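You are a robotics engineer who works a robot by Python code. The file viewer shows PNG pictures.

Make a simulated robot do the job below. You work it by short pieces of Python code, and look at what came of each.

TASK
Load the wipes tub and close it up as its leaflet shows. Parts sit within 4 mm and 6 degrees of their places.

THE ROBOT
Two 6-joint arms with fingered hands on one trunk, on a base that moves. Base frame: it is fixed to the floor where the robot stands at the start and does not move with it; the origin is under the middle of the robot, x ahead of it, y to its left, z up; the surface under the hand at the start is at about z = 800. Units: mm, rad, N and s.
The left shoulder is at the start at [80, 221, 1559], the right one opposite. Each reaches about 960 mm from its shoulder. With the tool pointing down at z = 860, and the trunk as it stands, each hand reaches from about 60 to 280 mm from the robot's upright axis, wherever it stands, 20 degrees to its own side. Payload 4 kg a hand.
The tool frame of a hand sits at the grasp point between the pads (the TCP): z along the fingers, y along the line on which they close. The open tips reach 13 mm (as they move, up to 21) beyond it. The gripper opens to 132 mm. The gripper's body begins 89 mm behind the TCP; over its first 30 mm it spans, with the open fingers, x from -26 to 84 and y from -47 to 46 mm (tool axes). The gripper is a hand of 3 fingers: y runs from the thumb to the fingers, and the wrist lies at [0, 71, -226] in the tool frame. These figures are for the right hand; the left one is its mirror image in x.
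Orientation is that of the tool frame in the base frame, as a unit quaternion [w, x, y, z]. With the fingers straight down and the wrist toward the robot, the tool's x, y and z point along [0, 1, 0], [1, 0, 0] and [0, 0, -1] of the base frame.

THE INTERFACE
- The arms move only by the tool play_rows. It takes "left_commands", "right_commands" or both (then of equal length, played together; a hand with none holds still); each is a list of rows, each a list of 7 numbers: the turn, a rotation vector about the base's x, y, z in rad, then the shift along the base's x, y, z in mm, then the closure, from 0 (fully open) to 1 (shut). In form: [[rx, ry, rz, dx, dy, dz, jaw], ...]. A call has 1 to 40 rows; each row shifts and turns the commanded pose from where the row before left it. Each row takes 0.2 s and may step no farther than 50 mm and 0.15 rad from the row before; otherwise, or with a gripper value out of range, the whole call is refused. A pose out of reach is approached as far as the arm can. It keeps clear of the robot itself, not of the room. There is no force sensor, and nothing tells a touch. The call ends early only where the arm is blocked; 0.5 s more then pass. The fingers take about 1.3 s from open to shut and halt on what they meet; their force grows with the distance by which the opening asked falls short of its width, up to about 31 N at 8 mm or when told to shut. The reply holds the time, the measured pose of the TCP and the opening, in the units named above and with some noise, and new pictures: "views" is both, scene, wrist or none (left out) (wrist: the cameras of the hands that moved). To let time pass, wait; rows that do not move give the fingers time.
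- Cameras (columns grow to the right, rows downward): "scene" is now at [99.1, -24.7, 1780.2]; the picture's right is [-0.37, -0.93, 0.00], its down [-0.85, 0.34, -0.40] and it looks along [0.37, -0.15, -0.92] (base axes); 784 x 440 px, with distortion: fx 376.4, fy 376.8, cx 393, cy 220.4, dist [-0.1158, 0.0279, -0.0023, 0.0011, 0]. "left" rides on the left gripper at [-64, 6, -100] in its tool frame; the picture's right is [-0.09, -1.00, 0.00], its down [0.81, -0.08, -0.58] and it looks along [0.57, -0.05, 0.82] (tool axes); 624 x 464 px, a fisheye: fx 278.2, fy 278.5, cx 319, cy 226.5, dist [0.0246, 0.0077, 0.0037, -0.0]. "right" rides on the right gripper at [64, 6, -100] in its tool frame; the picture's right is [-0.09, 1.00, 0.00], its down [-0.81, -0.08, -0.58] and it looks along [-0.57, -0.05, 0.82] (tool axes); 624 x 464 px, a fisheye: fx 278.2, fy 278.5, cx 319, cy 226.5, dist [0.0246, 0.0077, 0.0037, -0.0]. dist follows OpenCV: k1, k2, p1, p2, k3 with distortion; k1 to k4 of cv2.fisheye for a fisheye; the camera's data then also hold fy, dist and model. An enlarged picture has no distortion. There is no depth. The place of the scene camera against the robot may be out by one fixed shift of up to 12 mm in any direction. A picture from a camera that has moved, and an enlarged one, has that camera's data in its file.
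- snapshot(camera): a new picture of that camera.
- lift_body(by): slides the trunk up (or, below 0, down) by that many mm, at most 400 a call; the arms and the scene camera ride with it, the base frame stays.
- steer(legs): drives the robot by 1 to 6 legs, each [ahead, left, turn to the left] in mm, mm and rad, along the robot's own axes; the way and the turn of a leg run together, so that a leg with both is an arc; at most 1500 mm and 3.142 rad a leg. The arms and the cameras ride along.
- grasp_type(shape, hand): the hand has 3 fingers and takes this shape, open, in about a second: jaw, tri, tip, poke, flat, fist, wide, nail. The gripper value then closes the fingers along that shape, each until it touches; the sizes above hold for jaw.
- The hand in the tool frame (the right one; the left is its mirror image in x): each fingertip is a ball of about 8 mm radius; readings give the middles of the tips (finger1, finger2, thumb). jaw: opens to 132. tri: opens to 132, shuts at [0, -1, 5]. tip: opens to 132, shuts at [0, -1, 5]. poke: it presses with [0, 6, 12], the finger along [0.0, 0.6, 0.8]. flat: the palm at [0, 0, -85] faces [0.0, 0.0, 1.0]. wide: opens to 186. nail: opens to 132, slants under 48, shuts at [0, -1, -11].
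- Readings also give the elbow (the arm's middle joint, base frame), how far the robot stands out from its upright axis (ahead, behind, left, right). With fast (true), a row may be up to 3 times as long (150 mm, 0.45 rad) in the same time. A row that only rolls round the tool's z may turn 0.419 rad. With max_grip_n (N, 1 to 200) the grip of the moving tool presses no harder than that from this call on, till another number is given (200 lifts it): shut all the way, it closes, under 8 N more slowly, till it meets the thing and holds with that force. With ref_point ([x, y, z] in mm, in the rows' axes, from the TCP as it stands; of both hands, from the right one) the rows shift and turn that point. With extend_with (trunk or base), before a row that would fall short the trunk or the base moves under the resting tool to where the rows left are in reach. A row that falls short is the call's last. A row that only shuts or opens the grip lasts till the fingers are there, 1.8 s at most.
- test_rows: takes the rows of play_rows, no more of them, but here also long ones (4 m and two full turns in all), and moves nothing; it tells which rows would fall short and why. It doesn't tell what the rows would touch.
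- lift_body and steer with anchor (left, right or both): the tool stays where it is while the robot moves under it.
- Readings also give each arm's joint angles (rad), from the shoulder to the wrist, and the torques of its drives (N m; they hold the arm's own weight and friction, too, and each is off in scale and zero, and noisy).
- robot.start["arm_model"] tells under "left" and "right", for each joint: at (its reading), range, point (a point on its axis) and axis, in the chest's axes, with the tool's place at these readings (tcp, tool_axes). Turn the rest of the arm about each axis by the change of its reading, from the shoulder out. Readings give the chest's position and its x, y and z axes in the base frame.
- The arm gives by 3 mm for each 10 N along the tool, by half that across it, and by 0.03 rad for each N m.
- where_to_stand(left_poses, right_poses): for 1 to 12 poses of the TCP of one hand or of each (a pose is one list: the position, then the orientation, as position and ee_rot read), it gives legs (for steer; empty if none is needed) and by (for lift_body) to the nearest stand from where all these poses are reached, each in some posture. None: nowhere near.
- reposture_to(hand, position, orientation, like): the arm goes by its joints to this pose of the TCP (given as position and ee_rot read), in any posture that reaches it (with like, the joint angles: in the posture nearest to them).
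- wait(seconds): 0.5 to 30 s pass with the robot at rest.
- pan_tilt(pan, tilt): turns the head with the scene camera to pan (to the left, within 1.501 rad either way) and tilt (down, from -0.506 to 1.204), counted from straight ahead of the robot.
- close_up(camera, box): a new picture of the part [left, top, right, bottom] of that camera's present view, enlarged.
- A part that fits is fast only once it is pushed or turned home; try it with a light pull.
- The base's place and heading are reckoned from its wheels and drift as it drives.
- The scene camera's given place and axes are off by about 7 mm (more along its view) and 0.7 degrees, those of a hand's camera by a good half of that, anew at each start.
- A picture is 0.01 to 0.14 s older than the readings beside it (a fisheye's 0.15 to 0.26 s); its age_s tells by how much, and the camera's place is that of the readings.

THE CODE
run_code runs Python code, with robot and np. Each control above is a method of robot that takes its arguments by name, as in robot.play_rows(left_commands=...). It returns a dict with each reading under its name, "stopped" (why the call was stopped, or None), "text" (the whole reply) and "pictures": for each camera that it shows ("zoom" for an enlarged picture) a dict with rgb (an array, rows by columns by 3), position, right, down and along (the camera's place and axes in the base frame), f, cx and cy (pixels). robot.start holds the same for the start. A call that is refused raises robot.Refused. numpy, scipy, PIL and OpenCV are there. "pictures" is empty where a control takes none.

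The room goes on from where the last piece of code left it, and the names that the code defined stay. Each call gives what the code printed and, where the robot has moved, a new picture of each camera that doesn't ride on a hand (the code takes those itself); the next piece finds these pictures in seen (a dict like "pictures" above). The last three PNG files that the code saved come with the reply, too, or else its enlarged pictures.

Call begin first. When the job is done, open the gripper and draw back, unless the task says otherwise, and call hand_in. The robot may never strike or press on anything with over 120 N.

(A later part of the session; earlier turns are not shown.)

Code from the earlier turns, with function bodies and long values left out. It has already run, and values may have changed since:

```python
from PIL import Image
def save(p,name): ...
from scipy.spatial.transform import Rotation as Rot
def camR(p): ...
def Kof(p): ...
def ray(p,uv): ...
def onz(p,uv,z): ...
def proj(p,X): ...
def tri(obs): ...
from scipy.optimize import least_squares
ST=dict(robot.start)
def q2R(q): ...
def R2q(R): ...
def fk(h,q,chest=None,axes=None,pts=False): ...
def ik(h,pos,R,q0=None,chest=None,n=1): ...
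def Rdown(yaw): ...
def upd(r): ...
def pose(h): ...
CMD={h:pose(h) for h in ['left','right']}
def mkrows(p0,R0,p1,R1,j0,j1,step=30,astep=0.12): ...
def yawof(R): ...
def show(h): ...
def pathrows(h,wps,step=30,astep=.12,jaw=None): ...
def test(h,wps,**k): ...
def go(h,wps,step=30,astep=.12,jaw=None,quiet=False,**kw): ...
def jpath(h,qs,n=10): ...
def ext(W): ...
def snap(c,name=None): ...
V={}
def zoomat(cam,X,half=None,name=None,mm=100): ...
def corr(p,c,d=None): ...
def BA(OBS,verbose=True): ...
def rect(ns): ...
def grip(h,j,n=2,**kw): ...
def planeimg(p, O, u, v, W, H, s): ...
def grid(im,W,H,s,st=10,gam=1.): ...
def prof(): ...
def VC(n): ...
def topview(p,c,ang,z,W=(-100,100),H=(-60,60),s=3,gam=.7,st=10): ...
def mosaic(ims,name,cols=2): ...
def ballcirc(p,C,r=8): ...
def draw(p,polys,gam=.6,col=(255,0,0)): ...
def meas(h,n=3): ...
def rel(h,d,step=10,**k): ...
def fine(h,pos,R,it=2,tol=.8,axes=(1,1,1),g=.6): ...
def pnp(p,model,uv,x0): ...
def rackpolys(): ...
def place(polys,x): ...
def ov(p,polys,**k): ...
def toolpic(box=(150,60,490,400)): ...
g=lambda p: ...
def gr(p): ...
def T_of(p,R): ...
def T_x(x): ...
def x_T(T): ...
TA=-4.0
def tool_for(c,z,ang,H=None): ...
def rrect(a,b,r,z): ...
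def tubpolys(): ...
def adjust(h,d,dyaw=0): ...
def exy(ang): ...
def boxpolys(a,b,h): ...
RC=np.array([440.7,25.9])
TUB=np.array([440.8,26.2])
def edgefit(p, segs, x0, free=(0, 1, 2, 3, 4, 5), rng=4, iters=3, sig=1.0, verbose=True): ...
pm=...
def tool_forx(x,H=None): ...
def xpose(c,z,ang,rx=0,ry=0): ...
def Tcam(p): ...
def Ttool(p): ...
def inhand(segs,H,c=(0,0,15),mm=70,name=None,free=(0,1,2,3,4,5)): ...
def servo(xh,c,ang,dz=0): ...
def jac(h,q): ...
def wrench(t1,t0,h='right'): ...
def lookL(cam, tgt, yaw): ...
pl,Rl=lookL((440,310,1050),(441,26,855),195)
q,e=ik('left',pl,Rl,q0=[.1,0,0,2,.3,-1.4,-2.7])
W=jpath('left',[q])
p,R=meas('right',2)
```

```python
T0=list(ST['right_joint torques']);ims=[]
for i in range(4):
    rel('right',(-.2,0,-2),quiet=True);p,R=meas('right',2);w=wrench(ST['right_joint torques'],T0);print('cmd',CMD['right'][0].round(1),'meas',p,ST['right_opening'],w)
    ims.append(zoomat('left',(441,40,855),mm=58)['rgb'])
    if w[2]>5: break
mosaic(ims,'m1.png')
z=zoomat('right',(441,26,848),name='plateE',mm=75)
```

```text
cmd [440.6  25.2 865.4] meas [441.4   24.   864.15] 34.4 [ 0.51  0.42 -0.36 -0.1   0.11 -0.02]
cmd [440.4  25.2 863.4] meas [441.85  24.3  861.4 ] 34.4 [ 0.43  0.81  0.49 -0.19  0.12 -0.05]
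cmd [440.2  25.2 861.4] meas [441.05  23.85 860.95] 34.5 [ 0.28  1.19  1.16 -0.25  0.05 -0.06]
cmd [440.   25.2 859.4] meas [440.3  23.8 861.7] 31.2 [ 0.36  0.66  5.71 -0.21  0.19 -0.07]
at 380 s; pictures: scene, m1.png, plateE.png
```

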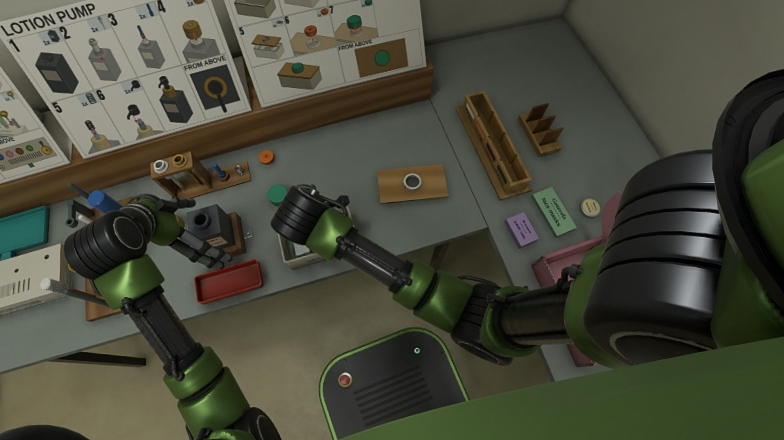

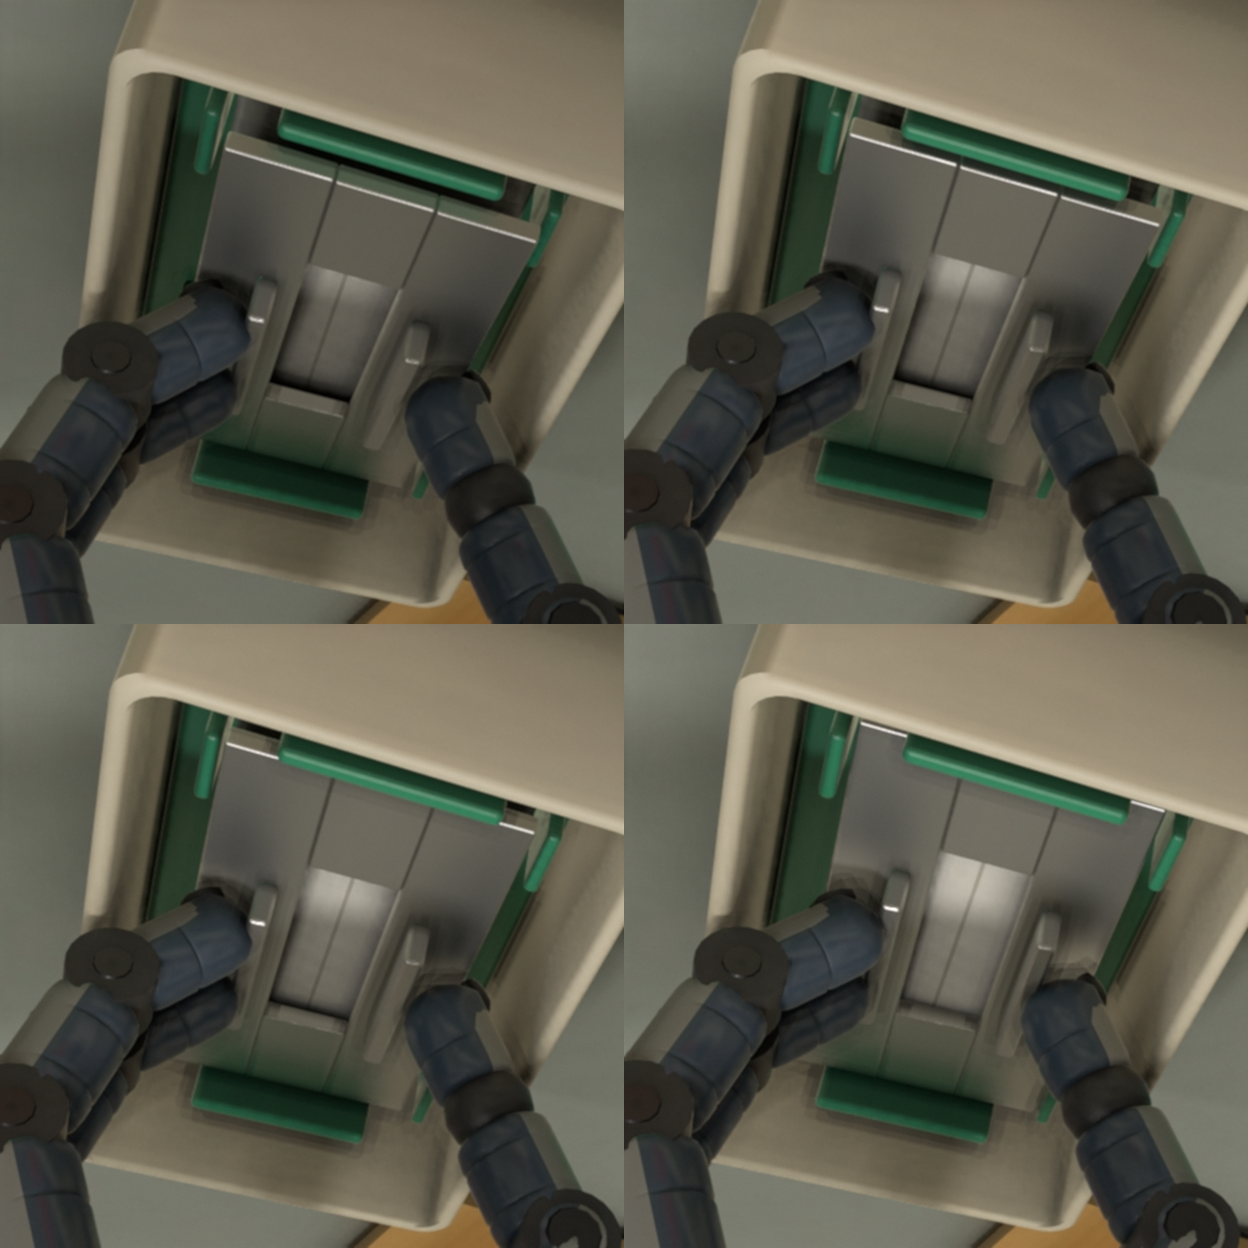

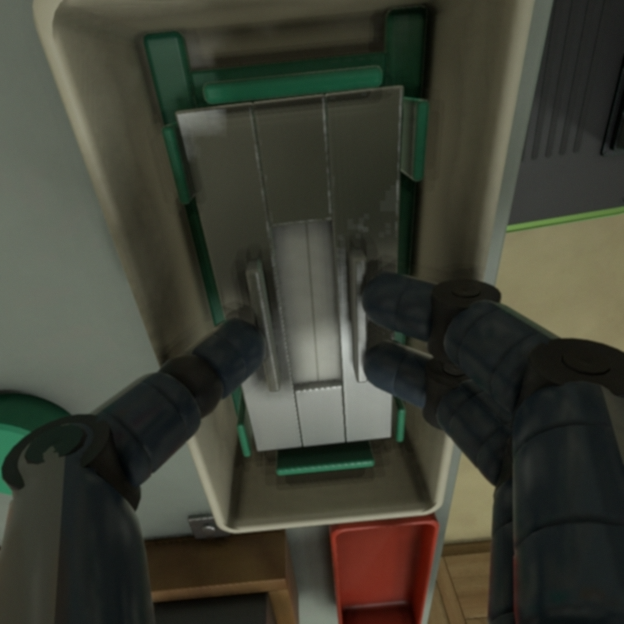

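```python
print(ST['right_fingertips'])
x2=pnp(VC('plateE'),pm,[(177,112),(403,85),(391,438),(256,451),(272,223),(331,218),(343,385),(297,390)],xpose(RC,840,TA))
Tl=np.linalg.inv(T_x(xpose(RC,0,TA)))@T_x(x2);print((np.array(pm[:4])-[0,0,3.5])@Tl[:3,:3].T+Tl[:3,3])
mosaic([topview(VC('plateE'),RC,TA,845,W=(-95,95),H=(-50,50),s=6,st=5)],'m2.png',cols=1)
zoomat('right',(462,-26,845),name='g1',mm=25)
zoomat('left',(455,-26,845),name='g2',mm=35)
```

```text
[[11.8, 23.6, 4.5], [-11.8, 23.4, 6.3], [0.4, -23.3, 4.2]]
pnp [440.56  23.07 838.57] [ 1.16  0.18 -3.28] rms 1.2
[[ 28.21 -61.87 837.27]
 [-26.59 -62.57 837.48]
 [-28.09  56.2  839.87]
 [ 26.71  56.89 839.66]]
at 380 s; pictures: m2.png, g1.png, g2.png
```

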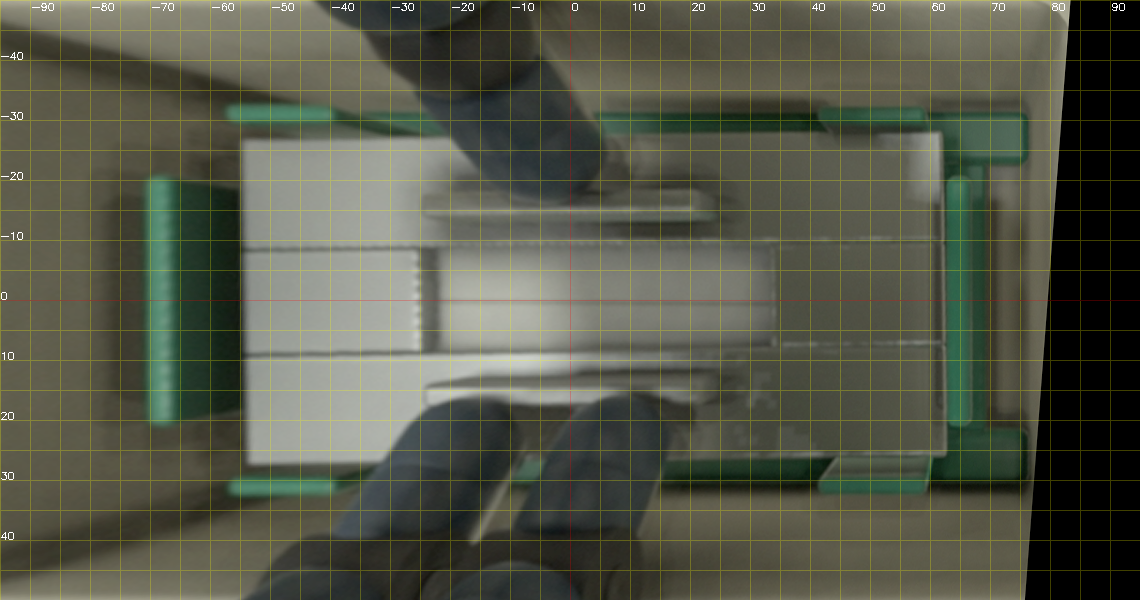

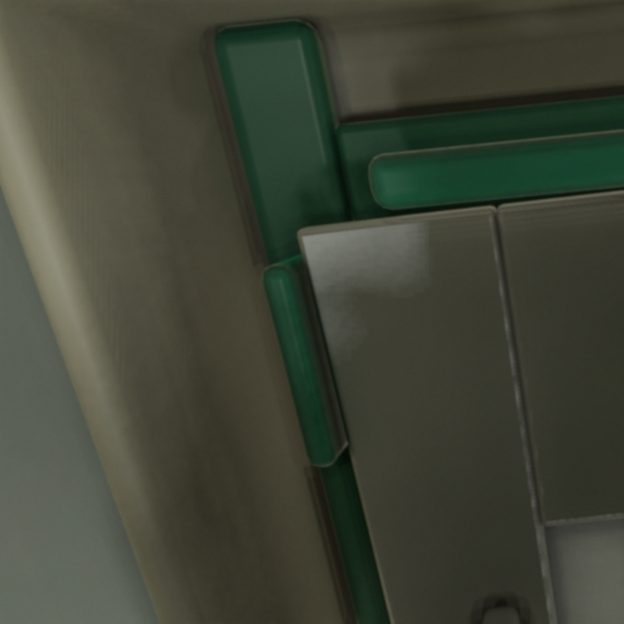

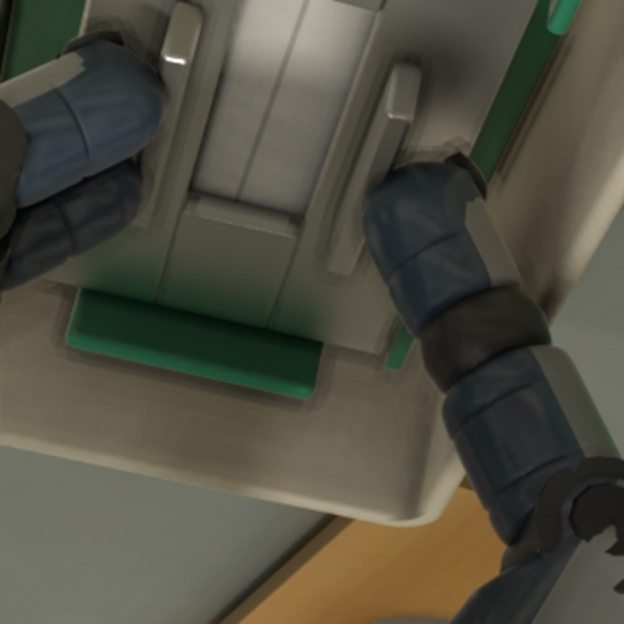

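```python
rel('right',(0,2.0,1.5),step=1.3,quiet=True);p,R=meas('right',2);print('cmd',CMD['right'][0].round(1),'meas',p,ST['right_opening'],wrench(ST['right_joint torques'],T0))
grip('right',.735,n=3);print(wrench(ST['right_joint torques'],T0))
rel('right',(0,0,6),step=2,quiet=True);grip('right',.68,n=2,max_grip_n=200)
rel('right',(0,0,14),step=4,quiet=True)
zoomat('left',(441,30,850),name='g2',mm=70)
go('right',[((441,40,925),Rdown(176))],step=12);grip('right',.1,n=2);meas('right',1)
zoomat('right',(*TUB,845),name='plateG',mm=105)
go('right',[((470,-40,925),Rdown(165))],step=25);meas('right',1)
zoomat('right',(*TUB,845),name='plateH',mm=95)
mosaic([topview(VC(n),TUB,TA,zz,W=(-95,95),H=(-55,55),s=3.2) for zz in (861.5,850.5,841) for n in ('plateG','plateH')],'m1.png')
```

```text
cmd [440.   27.2 860.9] meas [440.15  24.85 860.25] 31.2 [ 0.78 -1.16  4.4  -0.19  0.15 -0.09]
jaw 0.735 open 34.9 [[11.9, 25.0, 5.8], [-12.0, 25.4, 4.7], [-0.3, -25.0, 3.4]]
[ 2.38  1.93  1.96 -0.47  0.55 -0.12]
jaw 0.68 open 42.4 [[12.2, 28.9, 4.5], [-11.7, 29.6, 5.5], [0.7, -29.7, 4.2]]
right pos [442.3  38.4 923. ] yaw 176.0 z-axis [-0.0, -0.003, -1.0] open 42.9 q [-0.738, 0.07, 0.0, 1.911, -0.489, -1.47, -2.416] chestz 1419.4 t 387.1
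jaw 0.1 open 119.7 [[12.5, 68.2, 5.1], [-11.9, 68.0, 5.0], [0.3, -67.9, 3.9]]
right pos [469.8 -41.4 923.8] yaw 164.7 z-axis [0.003, 0.002, -1.0] open 119.9 q [-0.552, 0.026, 0.0, 1.962, -0.49, -1.475, -2.405] chestz 1419.4 t 390.1
at 391 s; pictures: scene, plateG.png, plateH.png, m1.png
```

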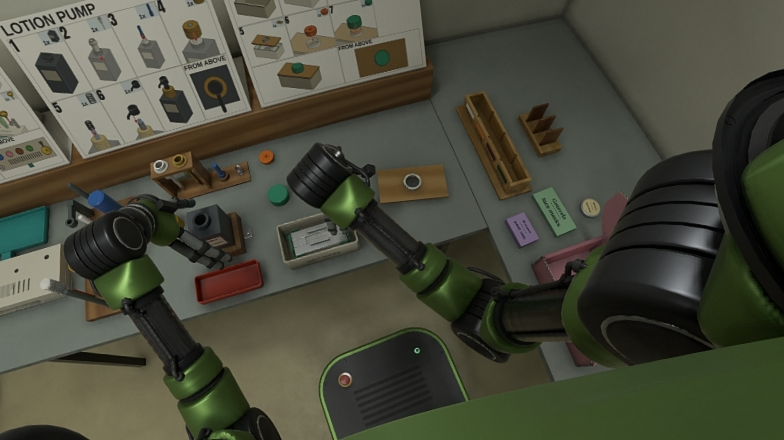

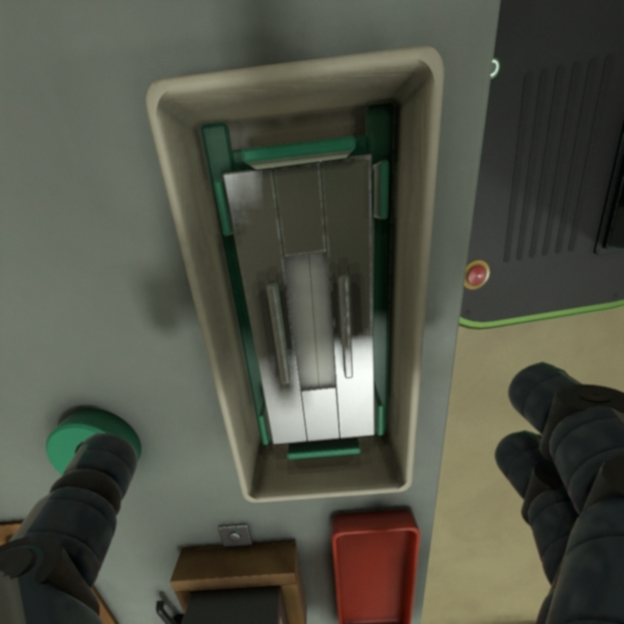

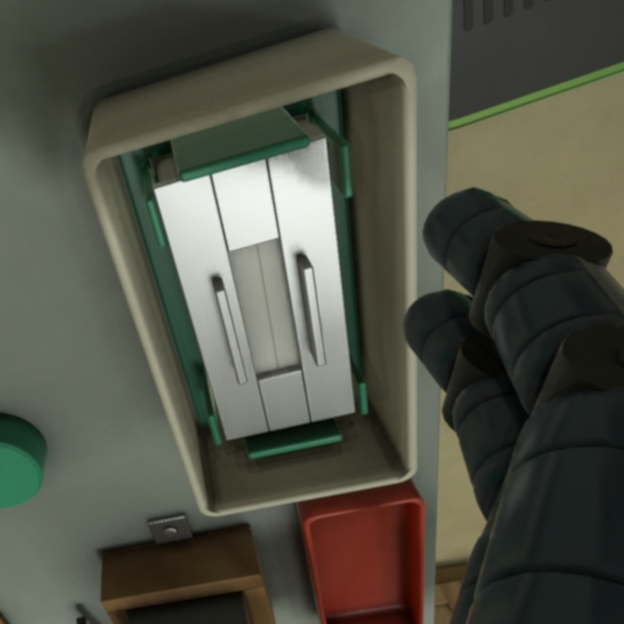

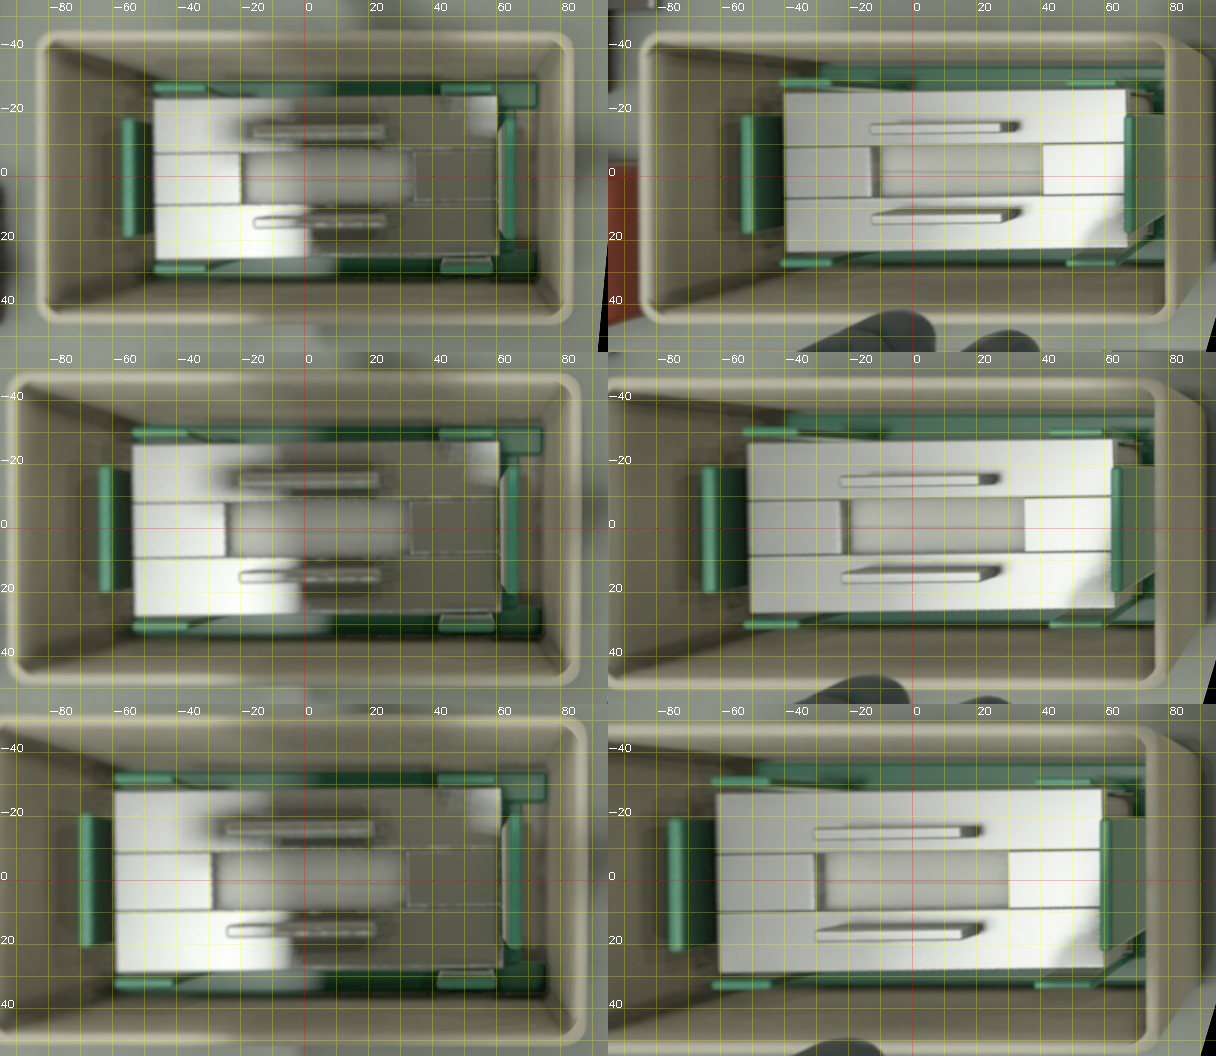

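```python
LD=np.array([503.7,-231.8]);LA=-15.5
go('right',[((520,-150,925),Rdown(160)),((600,-235,880),Rdown(150))],step=30);meas('right',1)
zoomat('right',(*LD,812),name='lidC',mm=45)
go('right',[((560,-290,900),Rdown(150)),((490,-310,880),Rdown(160))],step=25);meas('right',1)
zoomat('right',(*LD,812),name='lidD',mm=45)
zoomat('right',(482,-310,805),name='lidE',mm=60)
```

```text
right pos [ 601.9 -236.8  878.5] yaw 149.8 z-axis [0.003, -0.001, -1.0] open 119.9 q [-0.044, 0.215, 0.0, 1.595, -0.38, -1.215, -2.546] chestz 1419.4 t 393.4
right pos [ 491.8 -312.   878.6] yaw 159.8 z-axis [0.004, 0.001, -1.0] open 119.9 q [0.192, -0.073, 0.0, 1.936, -0.11, -1.168, -2.974] chestz 1419.3 t 395.9
at 396 s; pictures: scene, lidC.png, lidD.png, lidE.png
```

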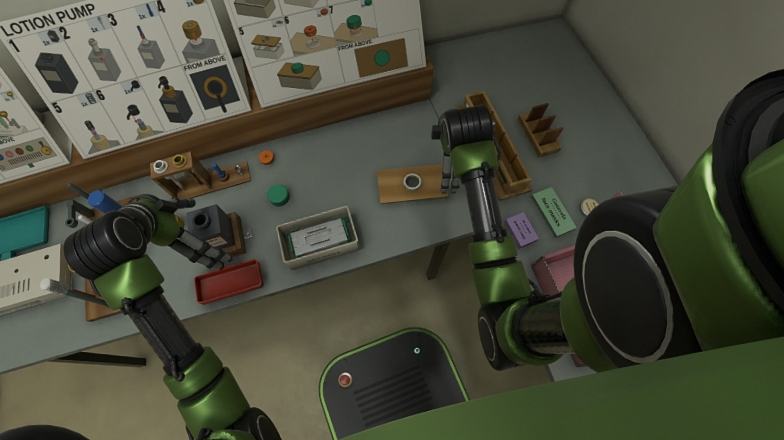

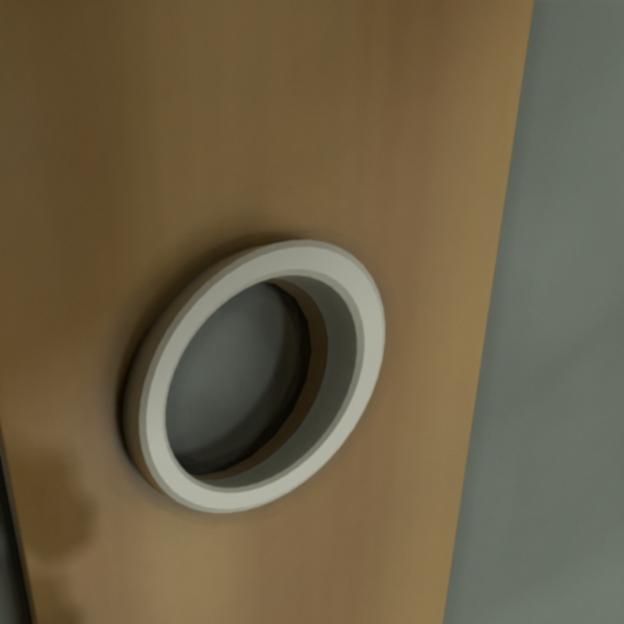

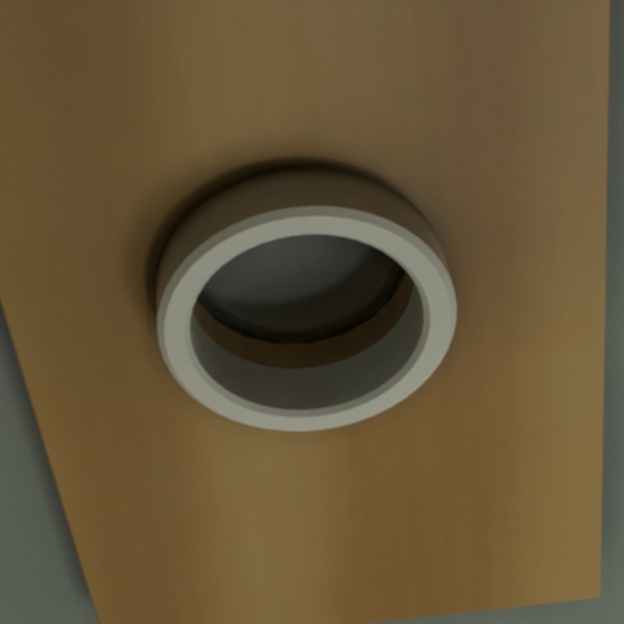

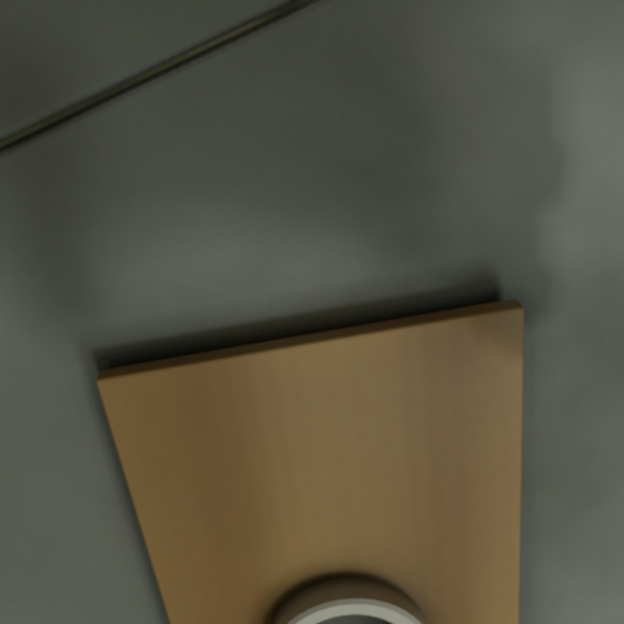

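```python
def circfit(views,c0,r0):
    # views: list of (pic, pts); horizontal circle
    def f(x): return np.concatenate([np.linalg.norm(onz(p,uv,x[2])[:,:2]-x[:2],axis=1)-x[3] for p,uv in views])
    s=least_squares(f,[*c0,r0]);print('circle',s.x,'rms',np.sqrt(np.mean(s.fun**2)).round(2));return s.x
cin=circfit([(VC('lidC'),[(300,270),(361,340),(330,430),(225,492),(165,430),(190,345)]),(VC('lidD'),[(305,231),(427,315),(300,414),(188,325),(385,385),(225,390)]),(VC('lidA'),[(312,304),(347,340),(312,379),(276,342)])],[*LD,820],17)
def rad(p,uv,z,c): return np.linalg.norm(onz(p,uv,z)[:,:2]-c[:2],axis=1)
D=VC('lidD')
print('outer',rad(D,[(157,325),(457,312),(300,431)],cin[2]-.5,cin))
for zz in (812,810,808,806,804,802): print(zz,'outer base',rad(D,[(300,168)],zz,cin),'inner white/wood',rad(D,[(300,368)],zz,cin),'wood bottom',rad(D,[(300,343)],zz,cin))
E=VC('lidE');a=onz(E,[(98,381),(523,308)],809.8);print(a)
for zz in (806,805,804): print(zz,onz(E,[(101,371),(517,299)],zz))
```

```text
circle [ 503.44 -232.23  819.66   17.18] rms 0.66
outer [22.35 21.46 21.69]
812 outer base [23.53] inner white/wood [15.12] wood bottom [9.84]
810 outer base [22.08] inner white/wood [17.02] wood bottom [11.68]
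808 outer base [20.64] inner white/wood [18.93] wood bottom [13.51]
806 outer base [19.19] inner white/wood [20.84] wood bottom [15.36]
804 outer base [17.75] inner white/wood [22.75] wood bottom [17.2]
802 outer base [16.31] inner white/wood [24.66] wood bottom [19.05]
[[ 525.24 -324.71  809.8 ]
 [ 437.74 -300.61  809.8 ]]
806 [[ 524.79 -325.38  806.  ]
 [ 437.78 -301.41  806.  ]]
805 [[ 525.15 -325.12  805.  ]
 [ 437.62 -301.01  805.  ]]
804 [[ 525.5  -324.86  804.  ]
 [ 437.47 -300.61  804.  ]]
at 396 s; pictures: none, as the robot has not moved
```

```python
def touch(maxd,F=4,st=1.0,h='right',verbose=True):
    meas(h,1);T0=list(ST[h+'_joint torques']);d=0
    while d<maxd:
        rel(h,(0,0,-st),quiet=True);d+=st;p,R=meas(h,1);w=wrench(ST[h+'_joint torques'],T0,h)
        if verbose: print('cmd z %.1f'%CMD[h][0][2],'meas',p,'open',ST[h+'_opening'],'w',w)
        if w[2]>F: break
    return T0
LD=np.array([503.6,-232.0]);Rg=Rdown(180+LA)
go('right',[((*LD,880),Rg)],step=20,jaw=.215);go('right',[((*LD,835),Rg)],step=10);fine('right',(*LD,835),Rg)
lsegs=[((44,-83.6,8.8),(-44,-83.6,8.8)),((44,83.6,8.8),(-44,83.6,8.8)),((45.8,-80,8.8),(45.8,-15,8.8)),((-45.8,-80,8.8),(-45.8,-25,8.8)),((45.8,80,8.8),(45.8,55,8.8))]
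z=zoomat('right',(*LD,810),name='lidF',mm=100)
xl=edgefit(VC('lidF'),lsegs,xpose(LD,801,LA),free=(0,1,2,5),rng=6)
def lidpolys(): t=np.linspace(0,2*np.pi,40);return [boxpolys(45.8,83.6,8.8)[1],np.c_[21.8*np.cos(t),21.8*np.sin(t),18.7+0*t]]
Image.fromarray(ov(VC('lidF'),place(lidpolys(),xl))).save('m1.png');print(ST['right_fingertips'])
```

```text
right pos [ 503.6 -234.6  879. ] yaw 164.2 z-axis [0.002, -0.006, -1.0] open 102.8 q [-0.021, -0.059, 0.0, 1.922, -0.208, -1.192, -2.836] chestz 1419.3 t 397.8
right pos [ 504.2 -233.1  832.1] yaw 164.2 z-axis [0.002, -0.003, -1.0] open 102.7 q [-0.023, -0.072, 0.0, 1.803, -0.222, -1.063, -2.803] chestz 1419.3 t 399.8
fine [ 504.05 -232.7   834.85] yaw 164.47 err [-0.45  0.7   0.15] [0.   0.   0.03]
fit [ 502.59 -232.42  801.67] [  0.     0.   -15.64] med 0.22 n 159 / 159
[[12.5, 60.4, 4.7], [-11.8, 58.8, 5.2], [0.1, -60.5, 3.6]]
at 403 s; pictures: scene, lidF.png, m1.png
```

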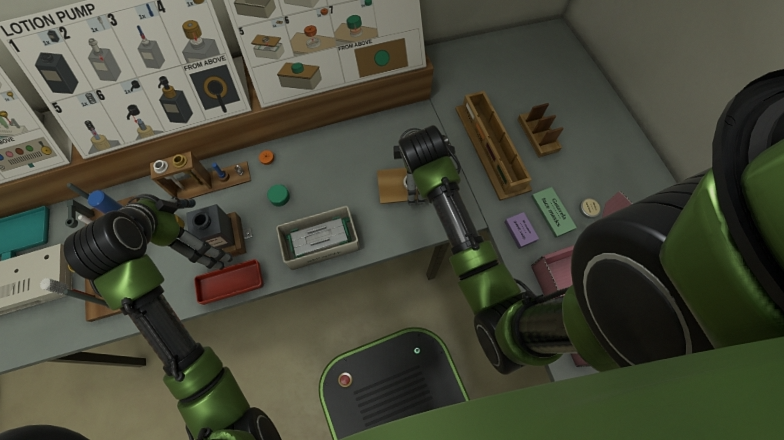

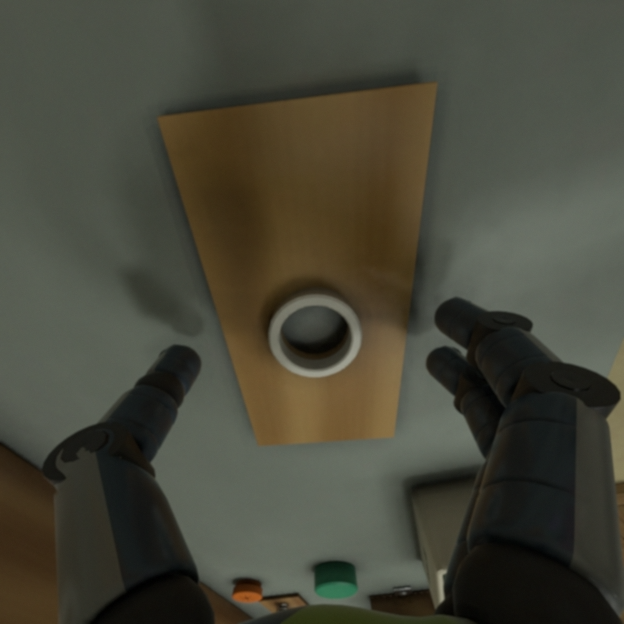

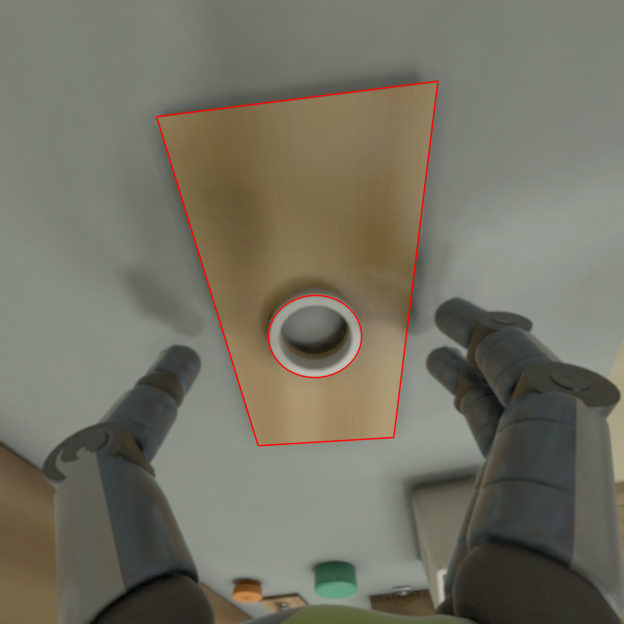

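```python
ex,ey=exy(LA);Rg=Rot.from_rotvec(np.radians(.7)*ey).as_matrix()@Rdown(180+LA)
pc,Rc=CMD['right'];go('right',[(pc+[-1,0.3,-16],Rot.from_rotvec(np.radians(.7)*ey).as_matrix()@Rc)],step=4)
T0=touch(9,F=6,st=1.2);print(ST['right_fingertips']);show('right')
```

```text
right pos [ 504.8 -232.1  817.8] yaw 164.7 z-axis [-0.008, 0.004, -1.0] open 102.7 q [-0.019, -0.068, 0.0, 1.758, -0.211, -1.028, -2.805] chestz 1419.3 t 403.9
cmd z 818.5 meas [ 504.1 -232.2  816.3] open 102.7 w [-0.92  0.2   0.33 -0.05 -0.2  -0.03]
cmd z 817.3 meas [ 503.9 -233.7  815.3] open 102.7 w [ 0.13  2.02  0.74 -0.52  0.13 -0.27]
cmd z 816.1 meas [ 503.5 -232.1  815.1] open 102.7 w [-0.39  0.15  0.36 -0.05 -0.06 -0.04]
cmd z 814.9 meas [ 503.9 -232.4  813.3] open 102.7 w [ 0.06  0.25  0.38 -0.06  0.03 -0.05]
cmd z 813.7 meas [ 504.1 -232.6  812.9] open 102.7 w [-0.16 -0.74  2.2  -0.02 -0.02 -0.03]
cmd z 812.5 meas [ 504.5 -232.5  814.2] open 102.7 w [-0.14  0.65  5.18  0.06  0.25  0.04]
cmd z 811.3 meas [ 504.7 -232.5  814. ] open 102.7 w [-3.65 -0.36  7.33 -0.34 -0.61 -0.21]
[[12.5, 60.4, 4.7], [-12.2, 60.3, 5.2], [-0.4, -61.2, 4.3]]
right pos [ 504.7 -232.5  814. ] yaw 164.6 z-axis [-0.008, 0.004, -1.0] open 102.7 q [-0.019, -0.068, 0.0, 1.74, -0.213, -1.011, -2.801] chestz 1419.8 t 411.4
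at 411 s; pictures: scene
```

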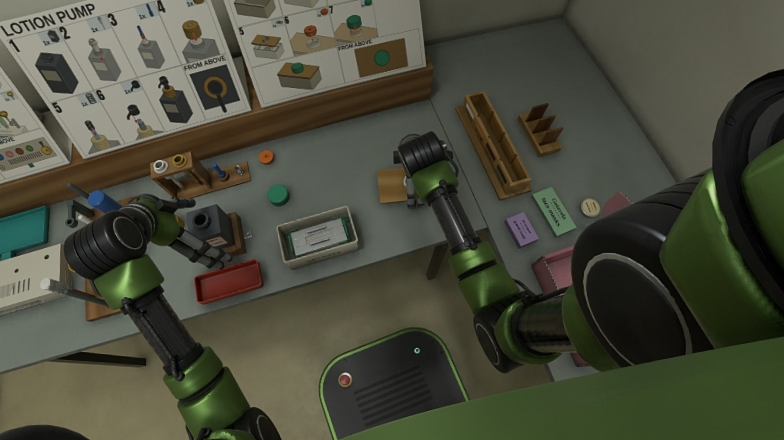

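```python
rel('right',(0,0,.8),quiet=True)
grip('right',.45,n=4,max_grip_n=10);upd(robot.wait(seconds=1));show('right');print(ST['right_fingertips'],wrench(ST['right_joint torques'],T0))
z=zoomat('right',(*LD,810),name='g1',mm=100);x0=edgefit(VC('g1'),lsegs,xl,rng=6);H0=np.linalg.inv(Ttool(z))@T_x(x0);print(H0)
rel('right',(0,0,9),step=2);upd(robot.wait(seconds=1));H1,_=inhand(lsegs,H0,mm=100);box=(100,0,540,440);A=toolpic(box)
for i in range(3):
    rows=[[0,0,0,0,0,10,.45],[0,0,0,0,0,0,.45],[0,0,0,0,0,-10,.45],[0,0,0,0,0,0,.45],[0,0,0,-15,0,0,.45],[0,0,0,15,0,0,.45]]*2
    upd(robot.play_rows(right_commands=rows));upd(robot.wait(seconds=1.5));inhand(lsegs,H1,mm=100);print(ST['right_fingertips'])
B=toolpic(box)
mosaic([draw(B,[]),np.dstack([g(A),g(B),g(B)])],'m1.png')
```

```text
jaw 0.45 open 86.0 [[12.4, 52.1, 5.8], [-11.7, 52.8, 5.4], [0.1, -51.9, 4.0]]
right pos [ 504.4 -231.7  813.9] yaw 164.6 z-axis [-0.006, 0.005, -1.0] open 85.3 q [-0.017, -0.068, 0.0, 1.74, -0.211, -1.011, -2.803] chestz 1419.8 t 414.0
[[12.4, 52.1, 5.8], [-11.7, 52.8, 5.4], [0.1, -51.9, 4.0]] [-1.11  0.51  7.87 -0.04 -0.08 -0.05]
fit [ 504.14 -233.16  801.84] [ -0.07  -0.32 -15.65] med 0.23 n 159 / 159
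[[ 0.   -1.   -0.    1.26]
 [-1.   -0.    0.01 -0.34]
 [-0.01  0.   -1.   11.54]
 [ 0.    0.    0.    1.  ]]
right pos [ 504.1 -232.1  818. ] yaw 164.5 z-axis [-0.009, 0.006, -1.0] open 85.5 q [-0.017, -0.07, 0.0, 1.761, -0.209, -1.031, -2.806] chestz 1418.6 t 415.3
in hand [ 1.23 -0.3  11.5 ] [-0.03 -0.13  0.01] world [ 504.15 -233.42  808.6 ] [  0.2   -0.14 -15.68] 85.5
in hand [ 1.23 -0.25 11.5 ] [ 0.08  0.02 -0.02] world [ 503.9  -233.91  808.39] [  0.18  -0.22 -15.65] 85.5
[[12.4, 52.1, 5.8], [-11.7, 52.8, 5.4], [0.1, -51.9, 4.0]]
in hand [ 1.23 -0.29 11.51] [ 0.04  0.   -0.02] world [ 504.06 -233.69  806.14] [ -0.04  -0.22 -15.67] 85.5
[[12.4, 52.1, 5.8], [-11.7, 52.8, 5.4], [0.1, -51.9, 4.0]]
in hand [ 1.23 -0.3  11.53] [ 0.1  -0.01 -0.  ] world [ 503.32 -232.76  808.63] [  0.07  -0.28 -15.61] 85.5
[[12.4, 52.1, 5.8], [-11.7, 52.8, 5.4], [0.1, -51.9, 4.0]]
at 430 s; pictures: scene, g1.png, m1.png
```

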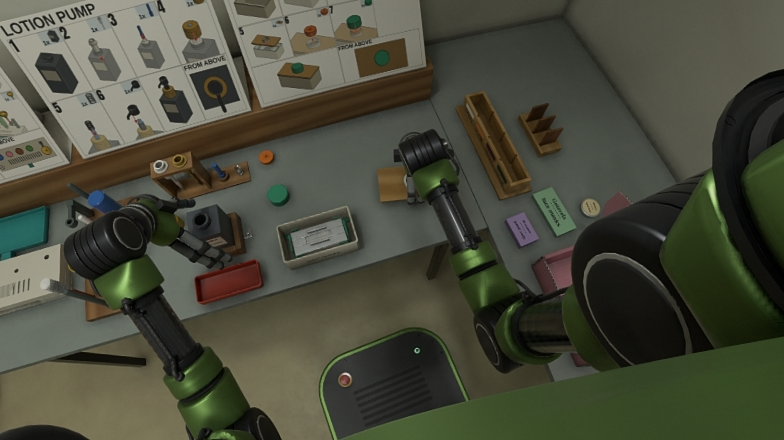

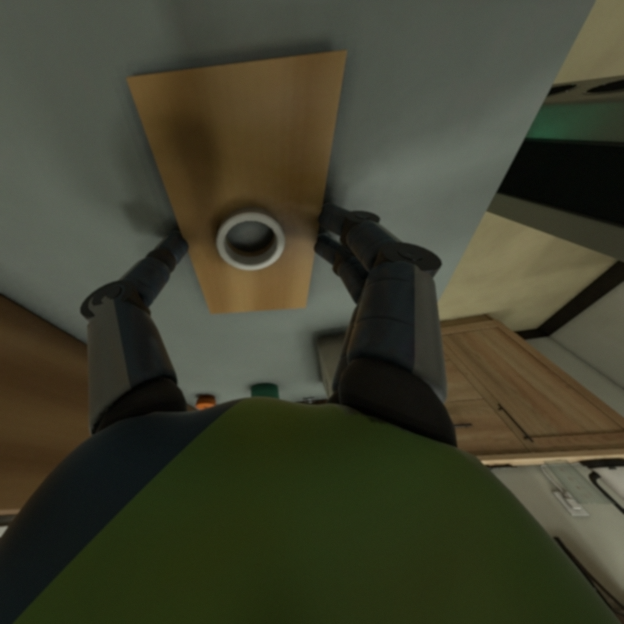

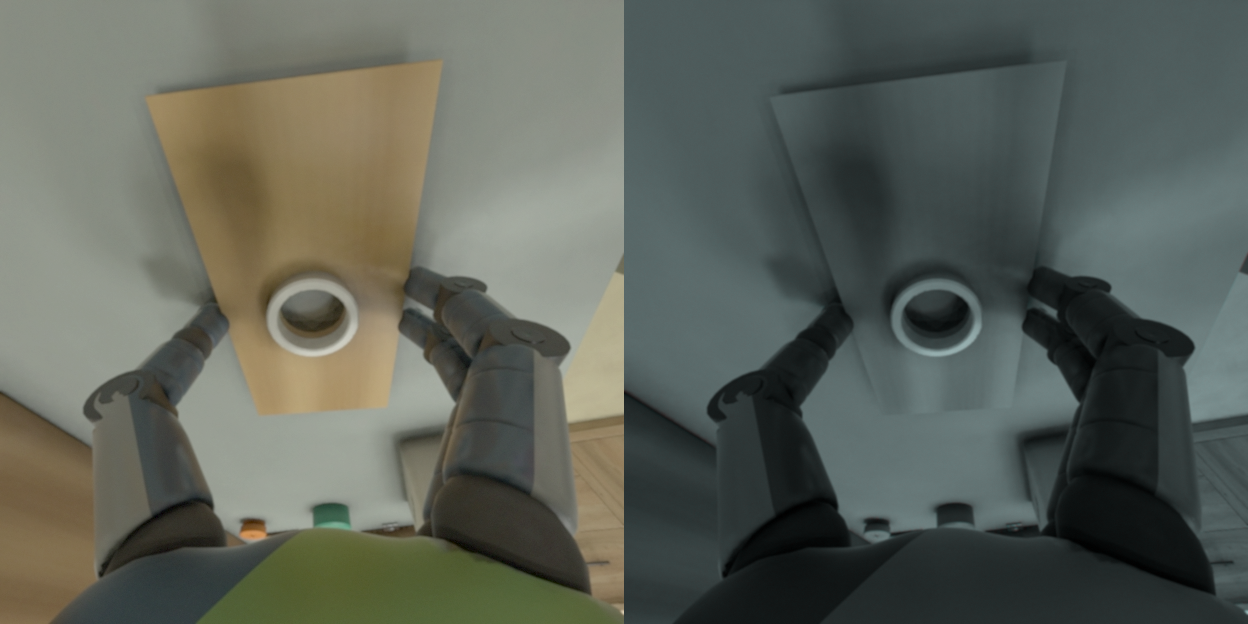

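```python
HELD=H1
zl0=zoomat('left',(441,26,850),name='tubL',mm=80);sc0=zoomat('scene',(*TUB,865),name='tubS',mm=70)
p1,R1_=tool_for(TUB,875,TA);print(p1,yawof(R1_),R1_[:,2])
go('right',[((500,-215,p1[2]),None)],step=8)
go('right',[((450,-100,p1[2]),R1_)],step=12);meas('right',1)
Hn,xh=inhand(lsegs,HELD,mm=100);zoomat('right',(*TUB,860),name='g1',mm=85)
go('right',[(p1,R1_)],step=12);meas('right',1);rel('right',(0,0,-6),step=3);meas('right',1)
Hn,xh=inhand(lsegs,HELD,mm=100,name='lidG')
zoomat('left',(441,26,850),name='lidL',mm=80);zoomat('scene',(*TUB,865),name='lidS',mm=70)
mosaic([V['tubL']['rgb'],V['lidL']['rgb']],'m1.png')
```

```text
[440.73  27.42 886.5 ] 176.21388901588773 [-0.01  0.   -1.  ]
right pos [ 501.  -216.7  883.9] yaw 164.5 z-axis [-0.008, 0.004, -1.0] open 85.5 q [-0.065, -0.058, 0.0, 1.941, -0.222, -1.229, -2.803] chestz 1419.9 t 431.8
right pos [451.7 -98.7 884.7] yaw 176.0 z-axis [-0.004, 0.004, -1.0] open 85.5 q [-0.394, -0.131, 0.0, 2.014, -0.302, -1.257, -2.676] chestz 1419.9 t 434.7
in hand [ 1.24 -0.35 11.67] [-0.13 -0.2  -0.  ] world [452.22 -99.41 873.72] [ 0.49 -0.2  -4.19] 85.5
right pos [443.2  27.9 886.1] yaw 176.0 z-axis [-0.005, 0.006, -1.0] open 85.5 q [-0.712, 0.026, 0.0, 1.85, -0.475, -1.365, -2.382] chestz 1419.9 t 438.4
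right pos [442.   27.8 879.1] yaw 176.0 z-axis [-0.008, 0.006, -1.0] open 85.5 q [-0.712, 0.021, 0.0, 1.836, -0.476, -1.349, -2.374] chestz 1419.9 t 439.7
in hand [ 1.24 -0.33 11.45] [ 0.13 -0.45 -0.01] world [441.08  27.82 868.14] [ 0.64 -0.45 -4.31] 85.5
at 440 s; pictures: scene, lidL.png, lidS.png, m1.png
```

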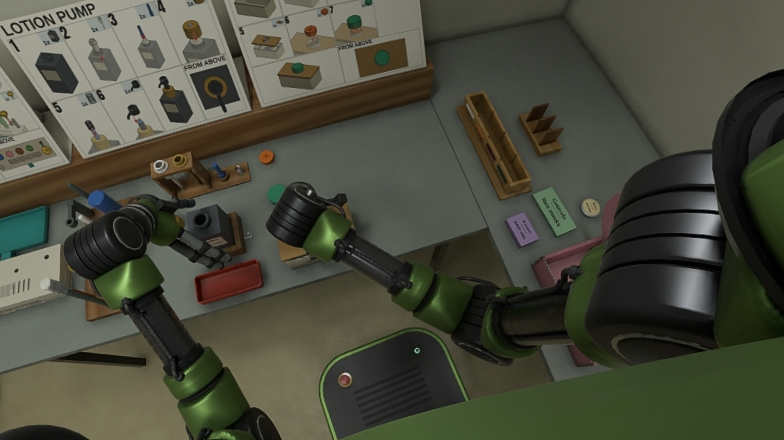

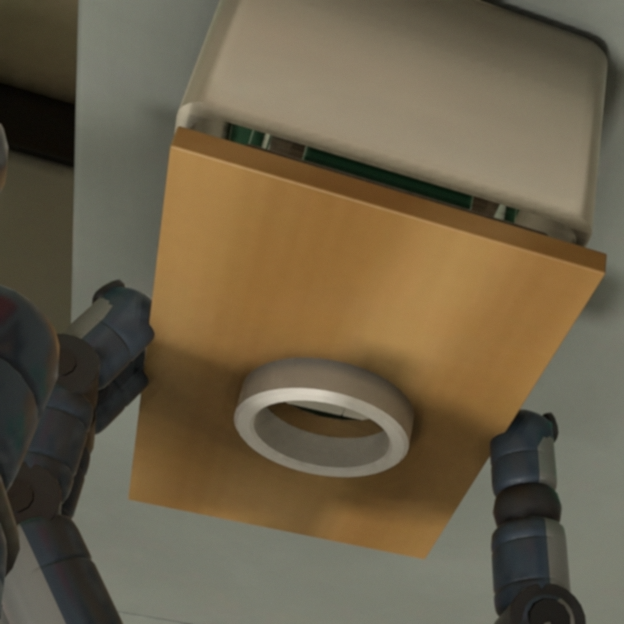

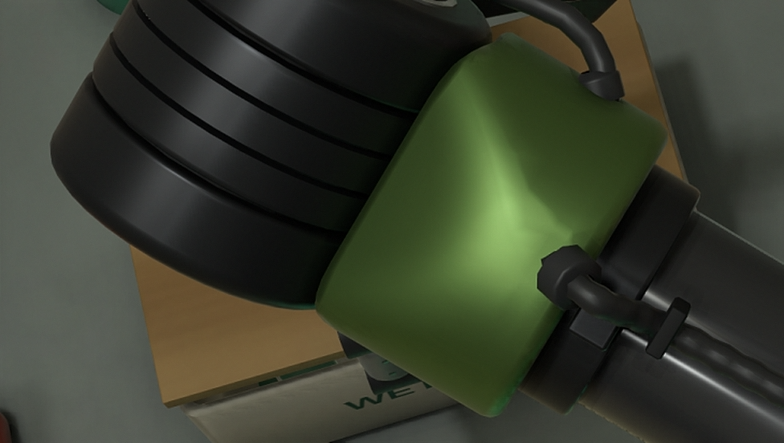

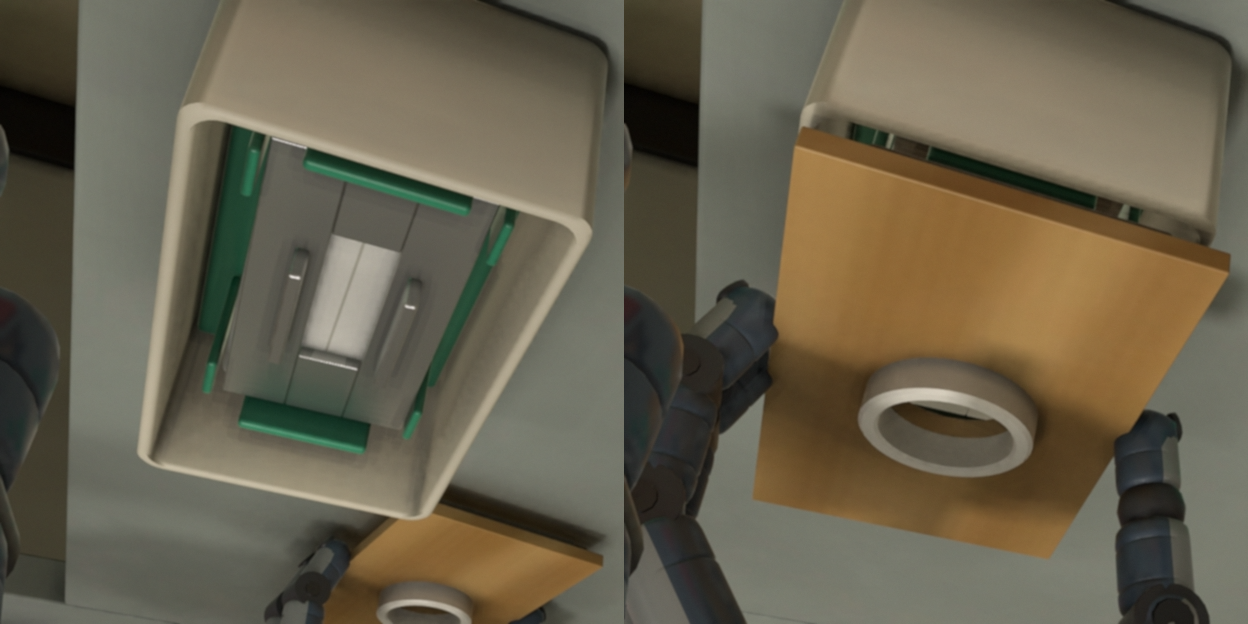

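```python
TL=V['tubL'];LL=V['lidL'];print(TL['position'],LL['position'])
cm=lambda a,b,z:[(-a,b,z),(a,b,z),(-a,-b,z),(a,-b,z)]
xtl=pnp(TL,cm(45.7,83.7,60),[(181,99),(597,223),(137,462),(429,522)],xpose(TUB,801,TA))
tsegs=[((45.7,-72,60),(45.7,72,60)),((-45.7,-72,60),(-45.7,72,60)),((-36,-83.7,60),(36,-83.7,60)),((-36,80.5,60),(36,80.5,60))]
xtl=edgefit(TL,tsegs,xtl,rng=3)
xll=pnp(LL,cm(45.8,83.6,8.8),[(171,147),(605,272),(130,498),(425,559)],xpose(TUB,868,TA))
lsegsL=[((45.8,-80,8.8),(45.8,-25,8.8)),((45.8,80,8.8),(45.8,20,8.8)),((-45.8,-80,8.8),(-45.8,-45,8.8)),((-45.8,80,8.8),(-45.8,30,8.8)),((-43,-83.6,8.8),(43,-83.6,8.8)),((-43,83.6,8.8),(43,83.6,8.8))]
def samecam(p,ref): q=dict(p);[q.__setitem__(k,ref[k]) for k in('position','right','down','along')];return q
LL=samecam(LL,TL);xll=edgefit(LL,lsegsL,xll,rng=3)
def relpose(xa,xb): x=x_T(np.linalg.inv(T_x(xa))@T_x(xb));print('rel',x[:3],np.degrees(x[3:]));return x
relpose(xtl,xll)
mosaic([ov(TL,place(tubpolys(),xtl-[0,0,.5,0,0,0])),ov(LL,place(lidpolys(),xll))],'m1.png')
for n in ['plateG','plateH','g1']:
    print(n);edgefit(VC(n),tsegs[:2]+[((-36,83.7,60),(36,83.7,60))]+([((-36,-83.7,60),(36,-83.7,60))] if n=='plateG' else []),xpose(TUB,801.3,TA),free=(0,1,5))
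```

```text
[ 444.8  310.7 1046.8] [ 444.8  311.2 1046.6]
pnp [441.    25.66 803.11] [ 0.25  0.5  -3.51] rms 1.07
fit [440.85  26.39 804.  ] [ 0.22  0.23 -3.74] med 0.24 n 213 / 216
pnp [443.37  27.52 869.16] [ 0.54  0.22 -3.78] rms 0.62
fit [443.12  28.12 869.77] [ 0.54  0.18 -3.89] med 0.24 n 185 / 185
rel [ 1.87  2.12 65.76] [ 0.31 -0.04 -0.14]
plateG
fit [440.35  25.61 801.3 ] [ 0.    0.   -4.19] med 0.48 n 191 / 216
plateH
fit [440.5   28.31 801.3 ] [ 0.    0.   -3.98] med 0.25 n 171 / 180
g1
numpy/_core/fromnumeric.py:3860: RuntimeWarning: Mean of empty slice.
  return _methods._mean(a, axis=axis, dtype=dtype,
numpy/_core/_methods.py:144: RuntimeWarning: invalid value encountered in scalar divide
  ret = ret.dtype.type(ret / rcount)
fit [ 807.29 5133.03  801.3 ] [ 0.   0.  -3.1] med nan n 0 / 180
at 440 s; pictures: m1.png
```

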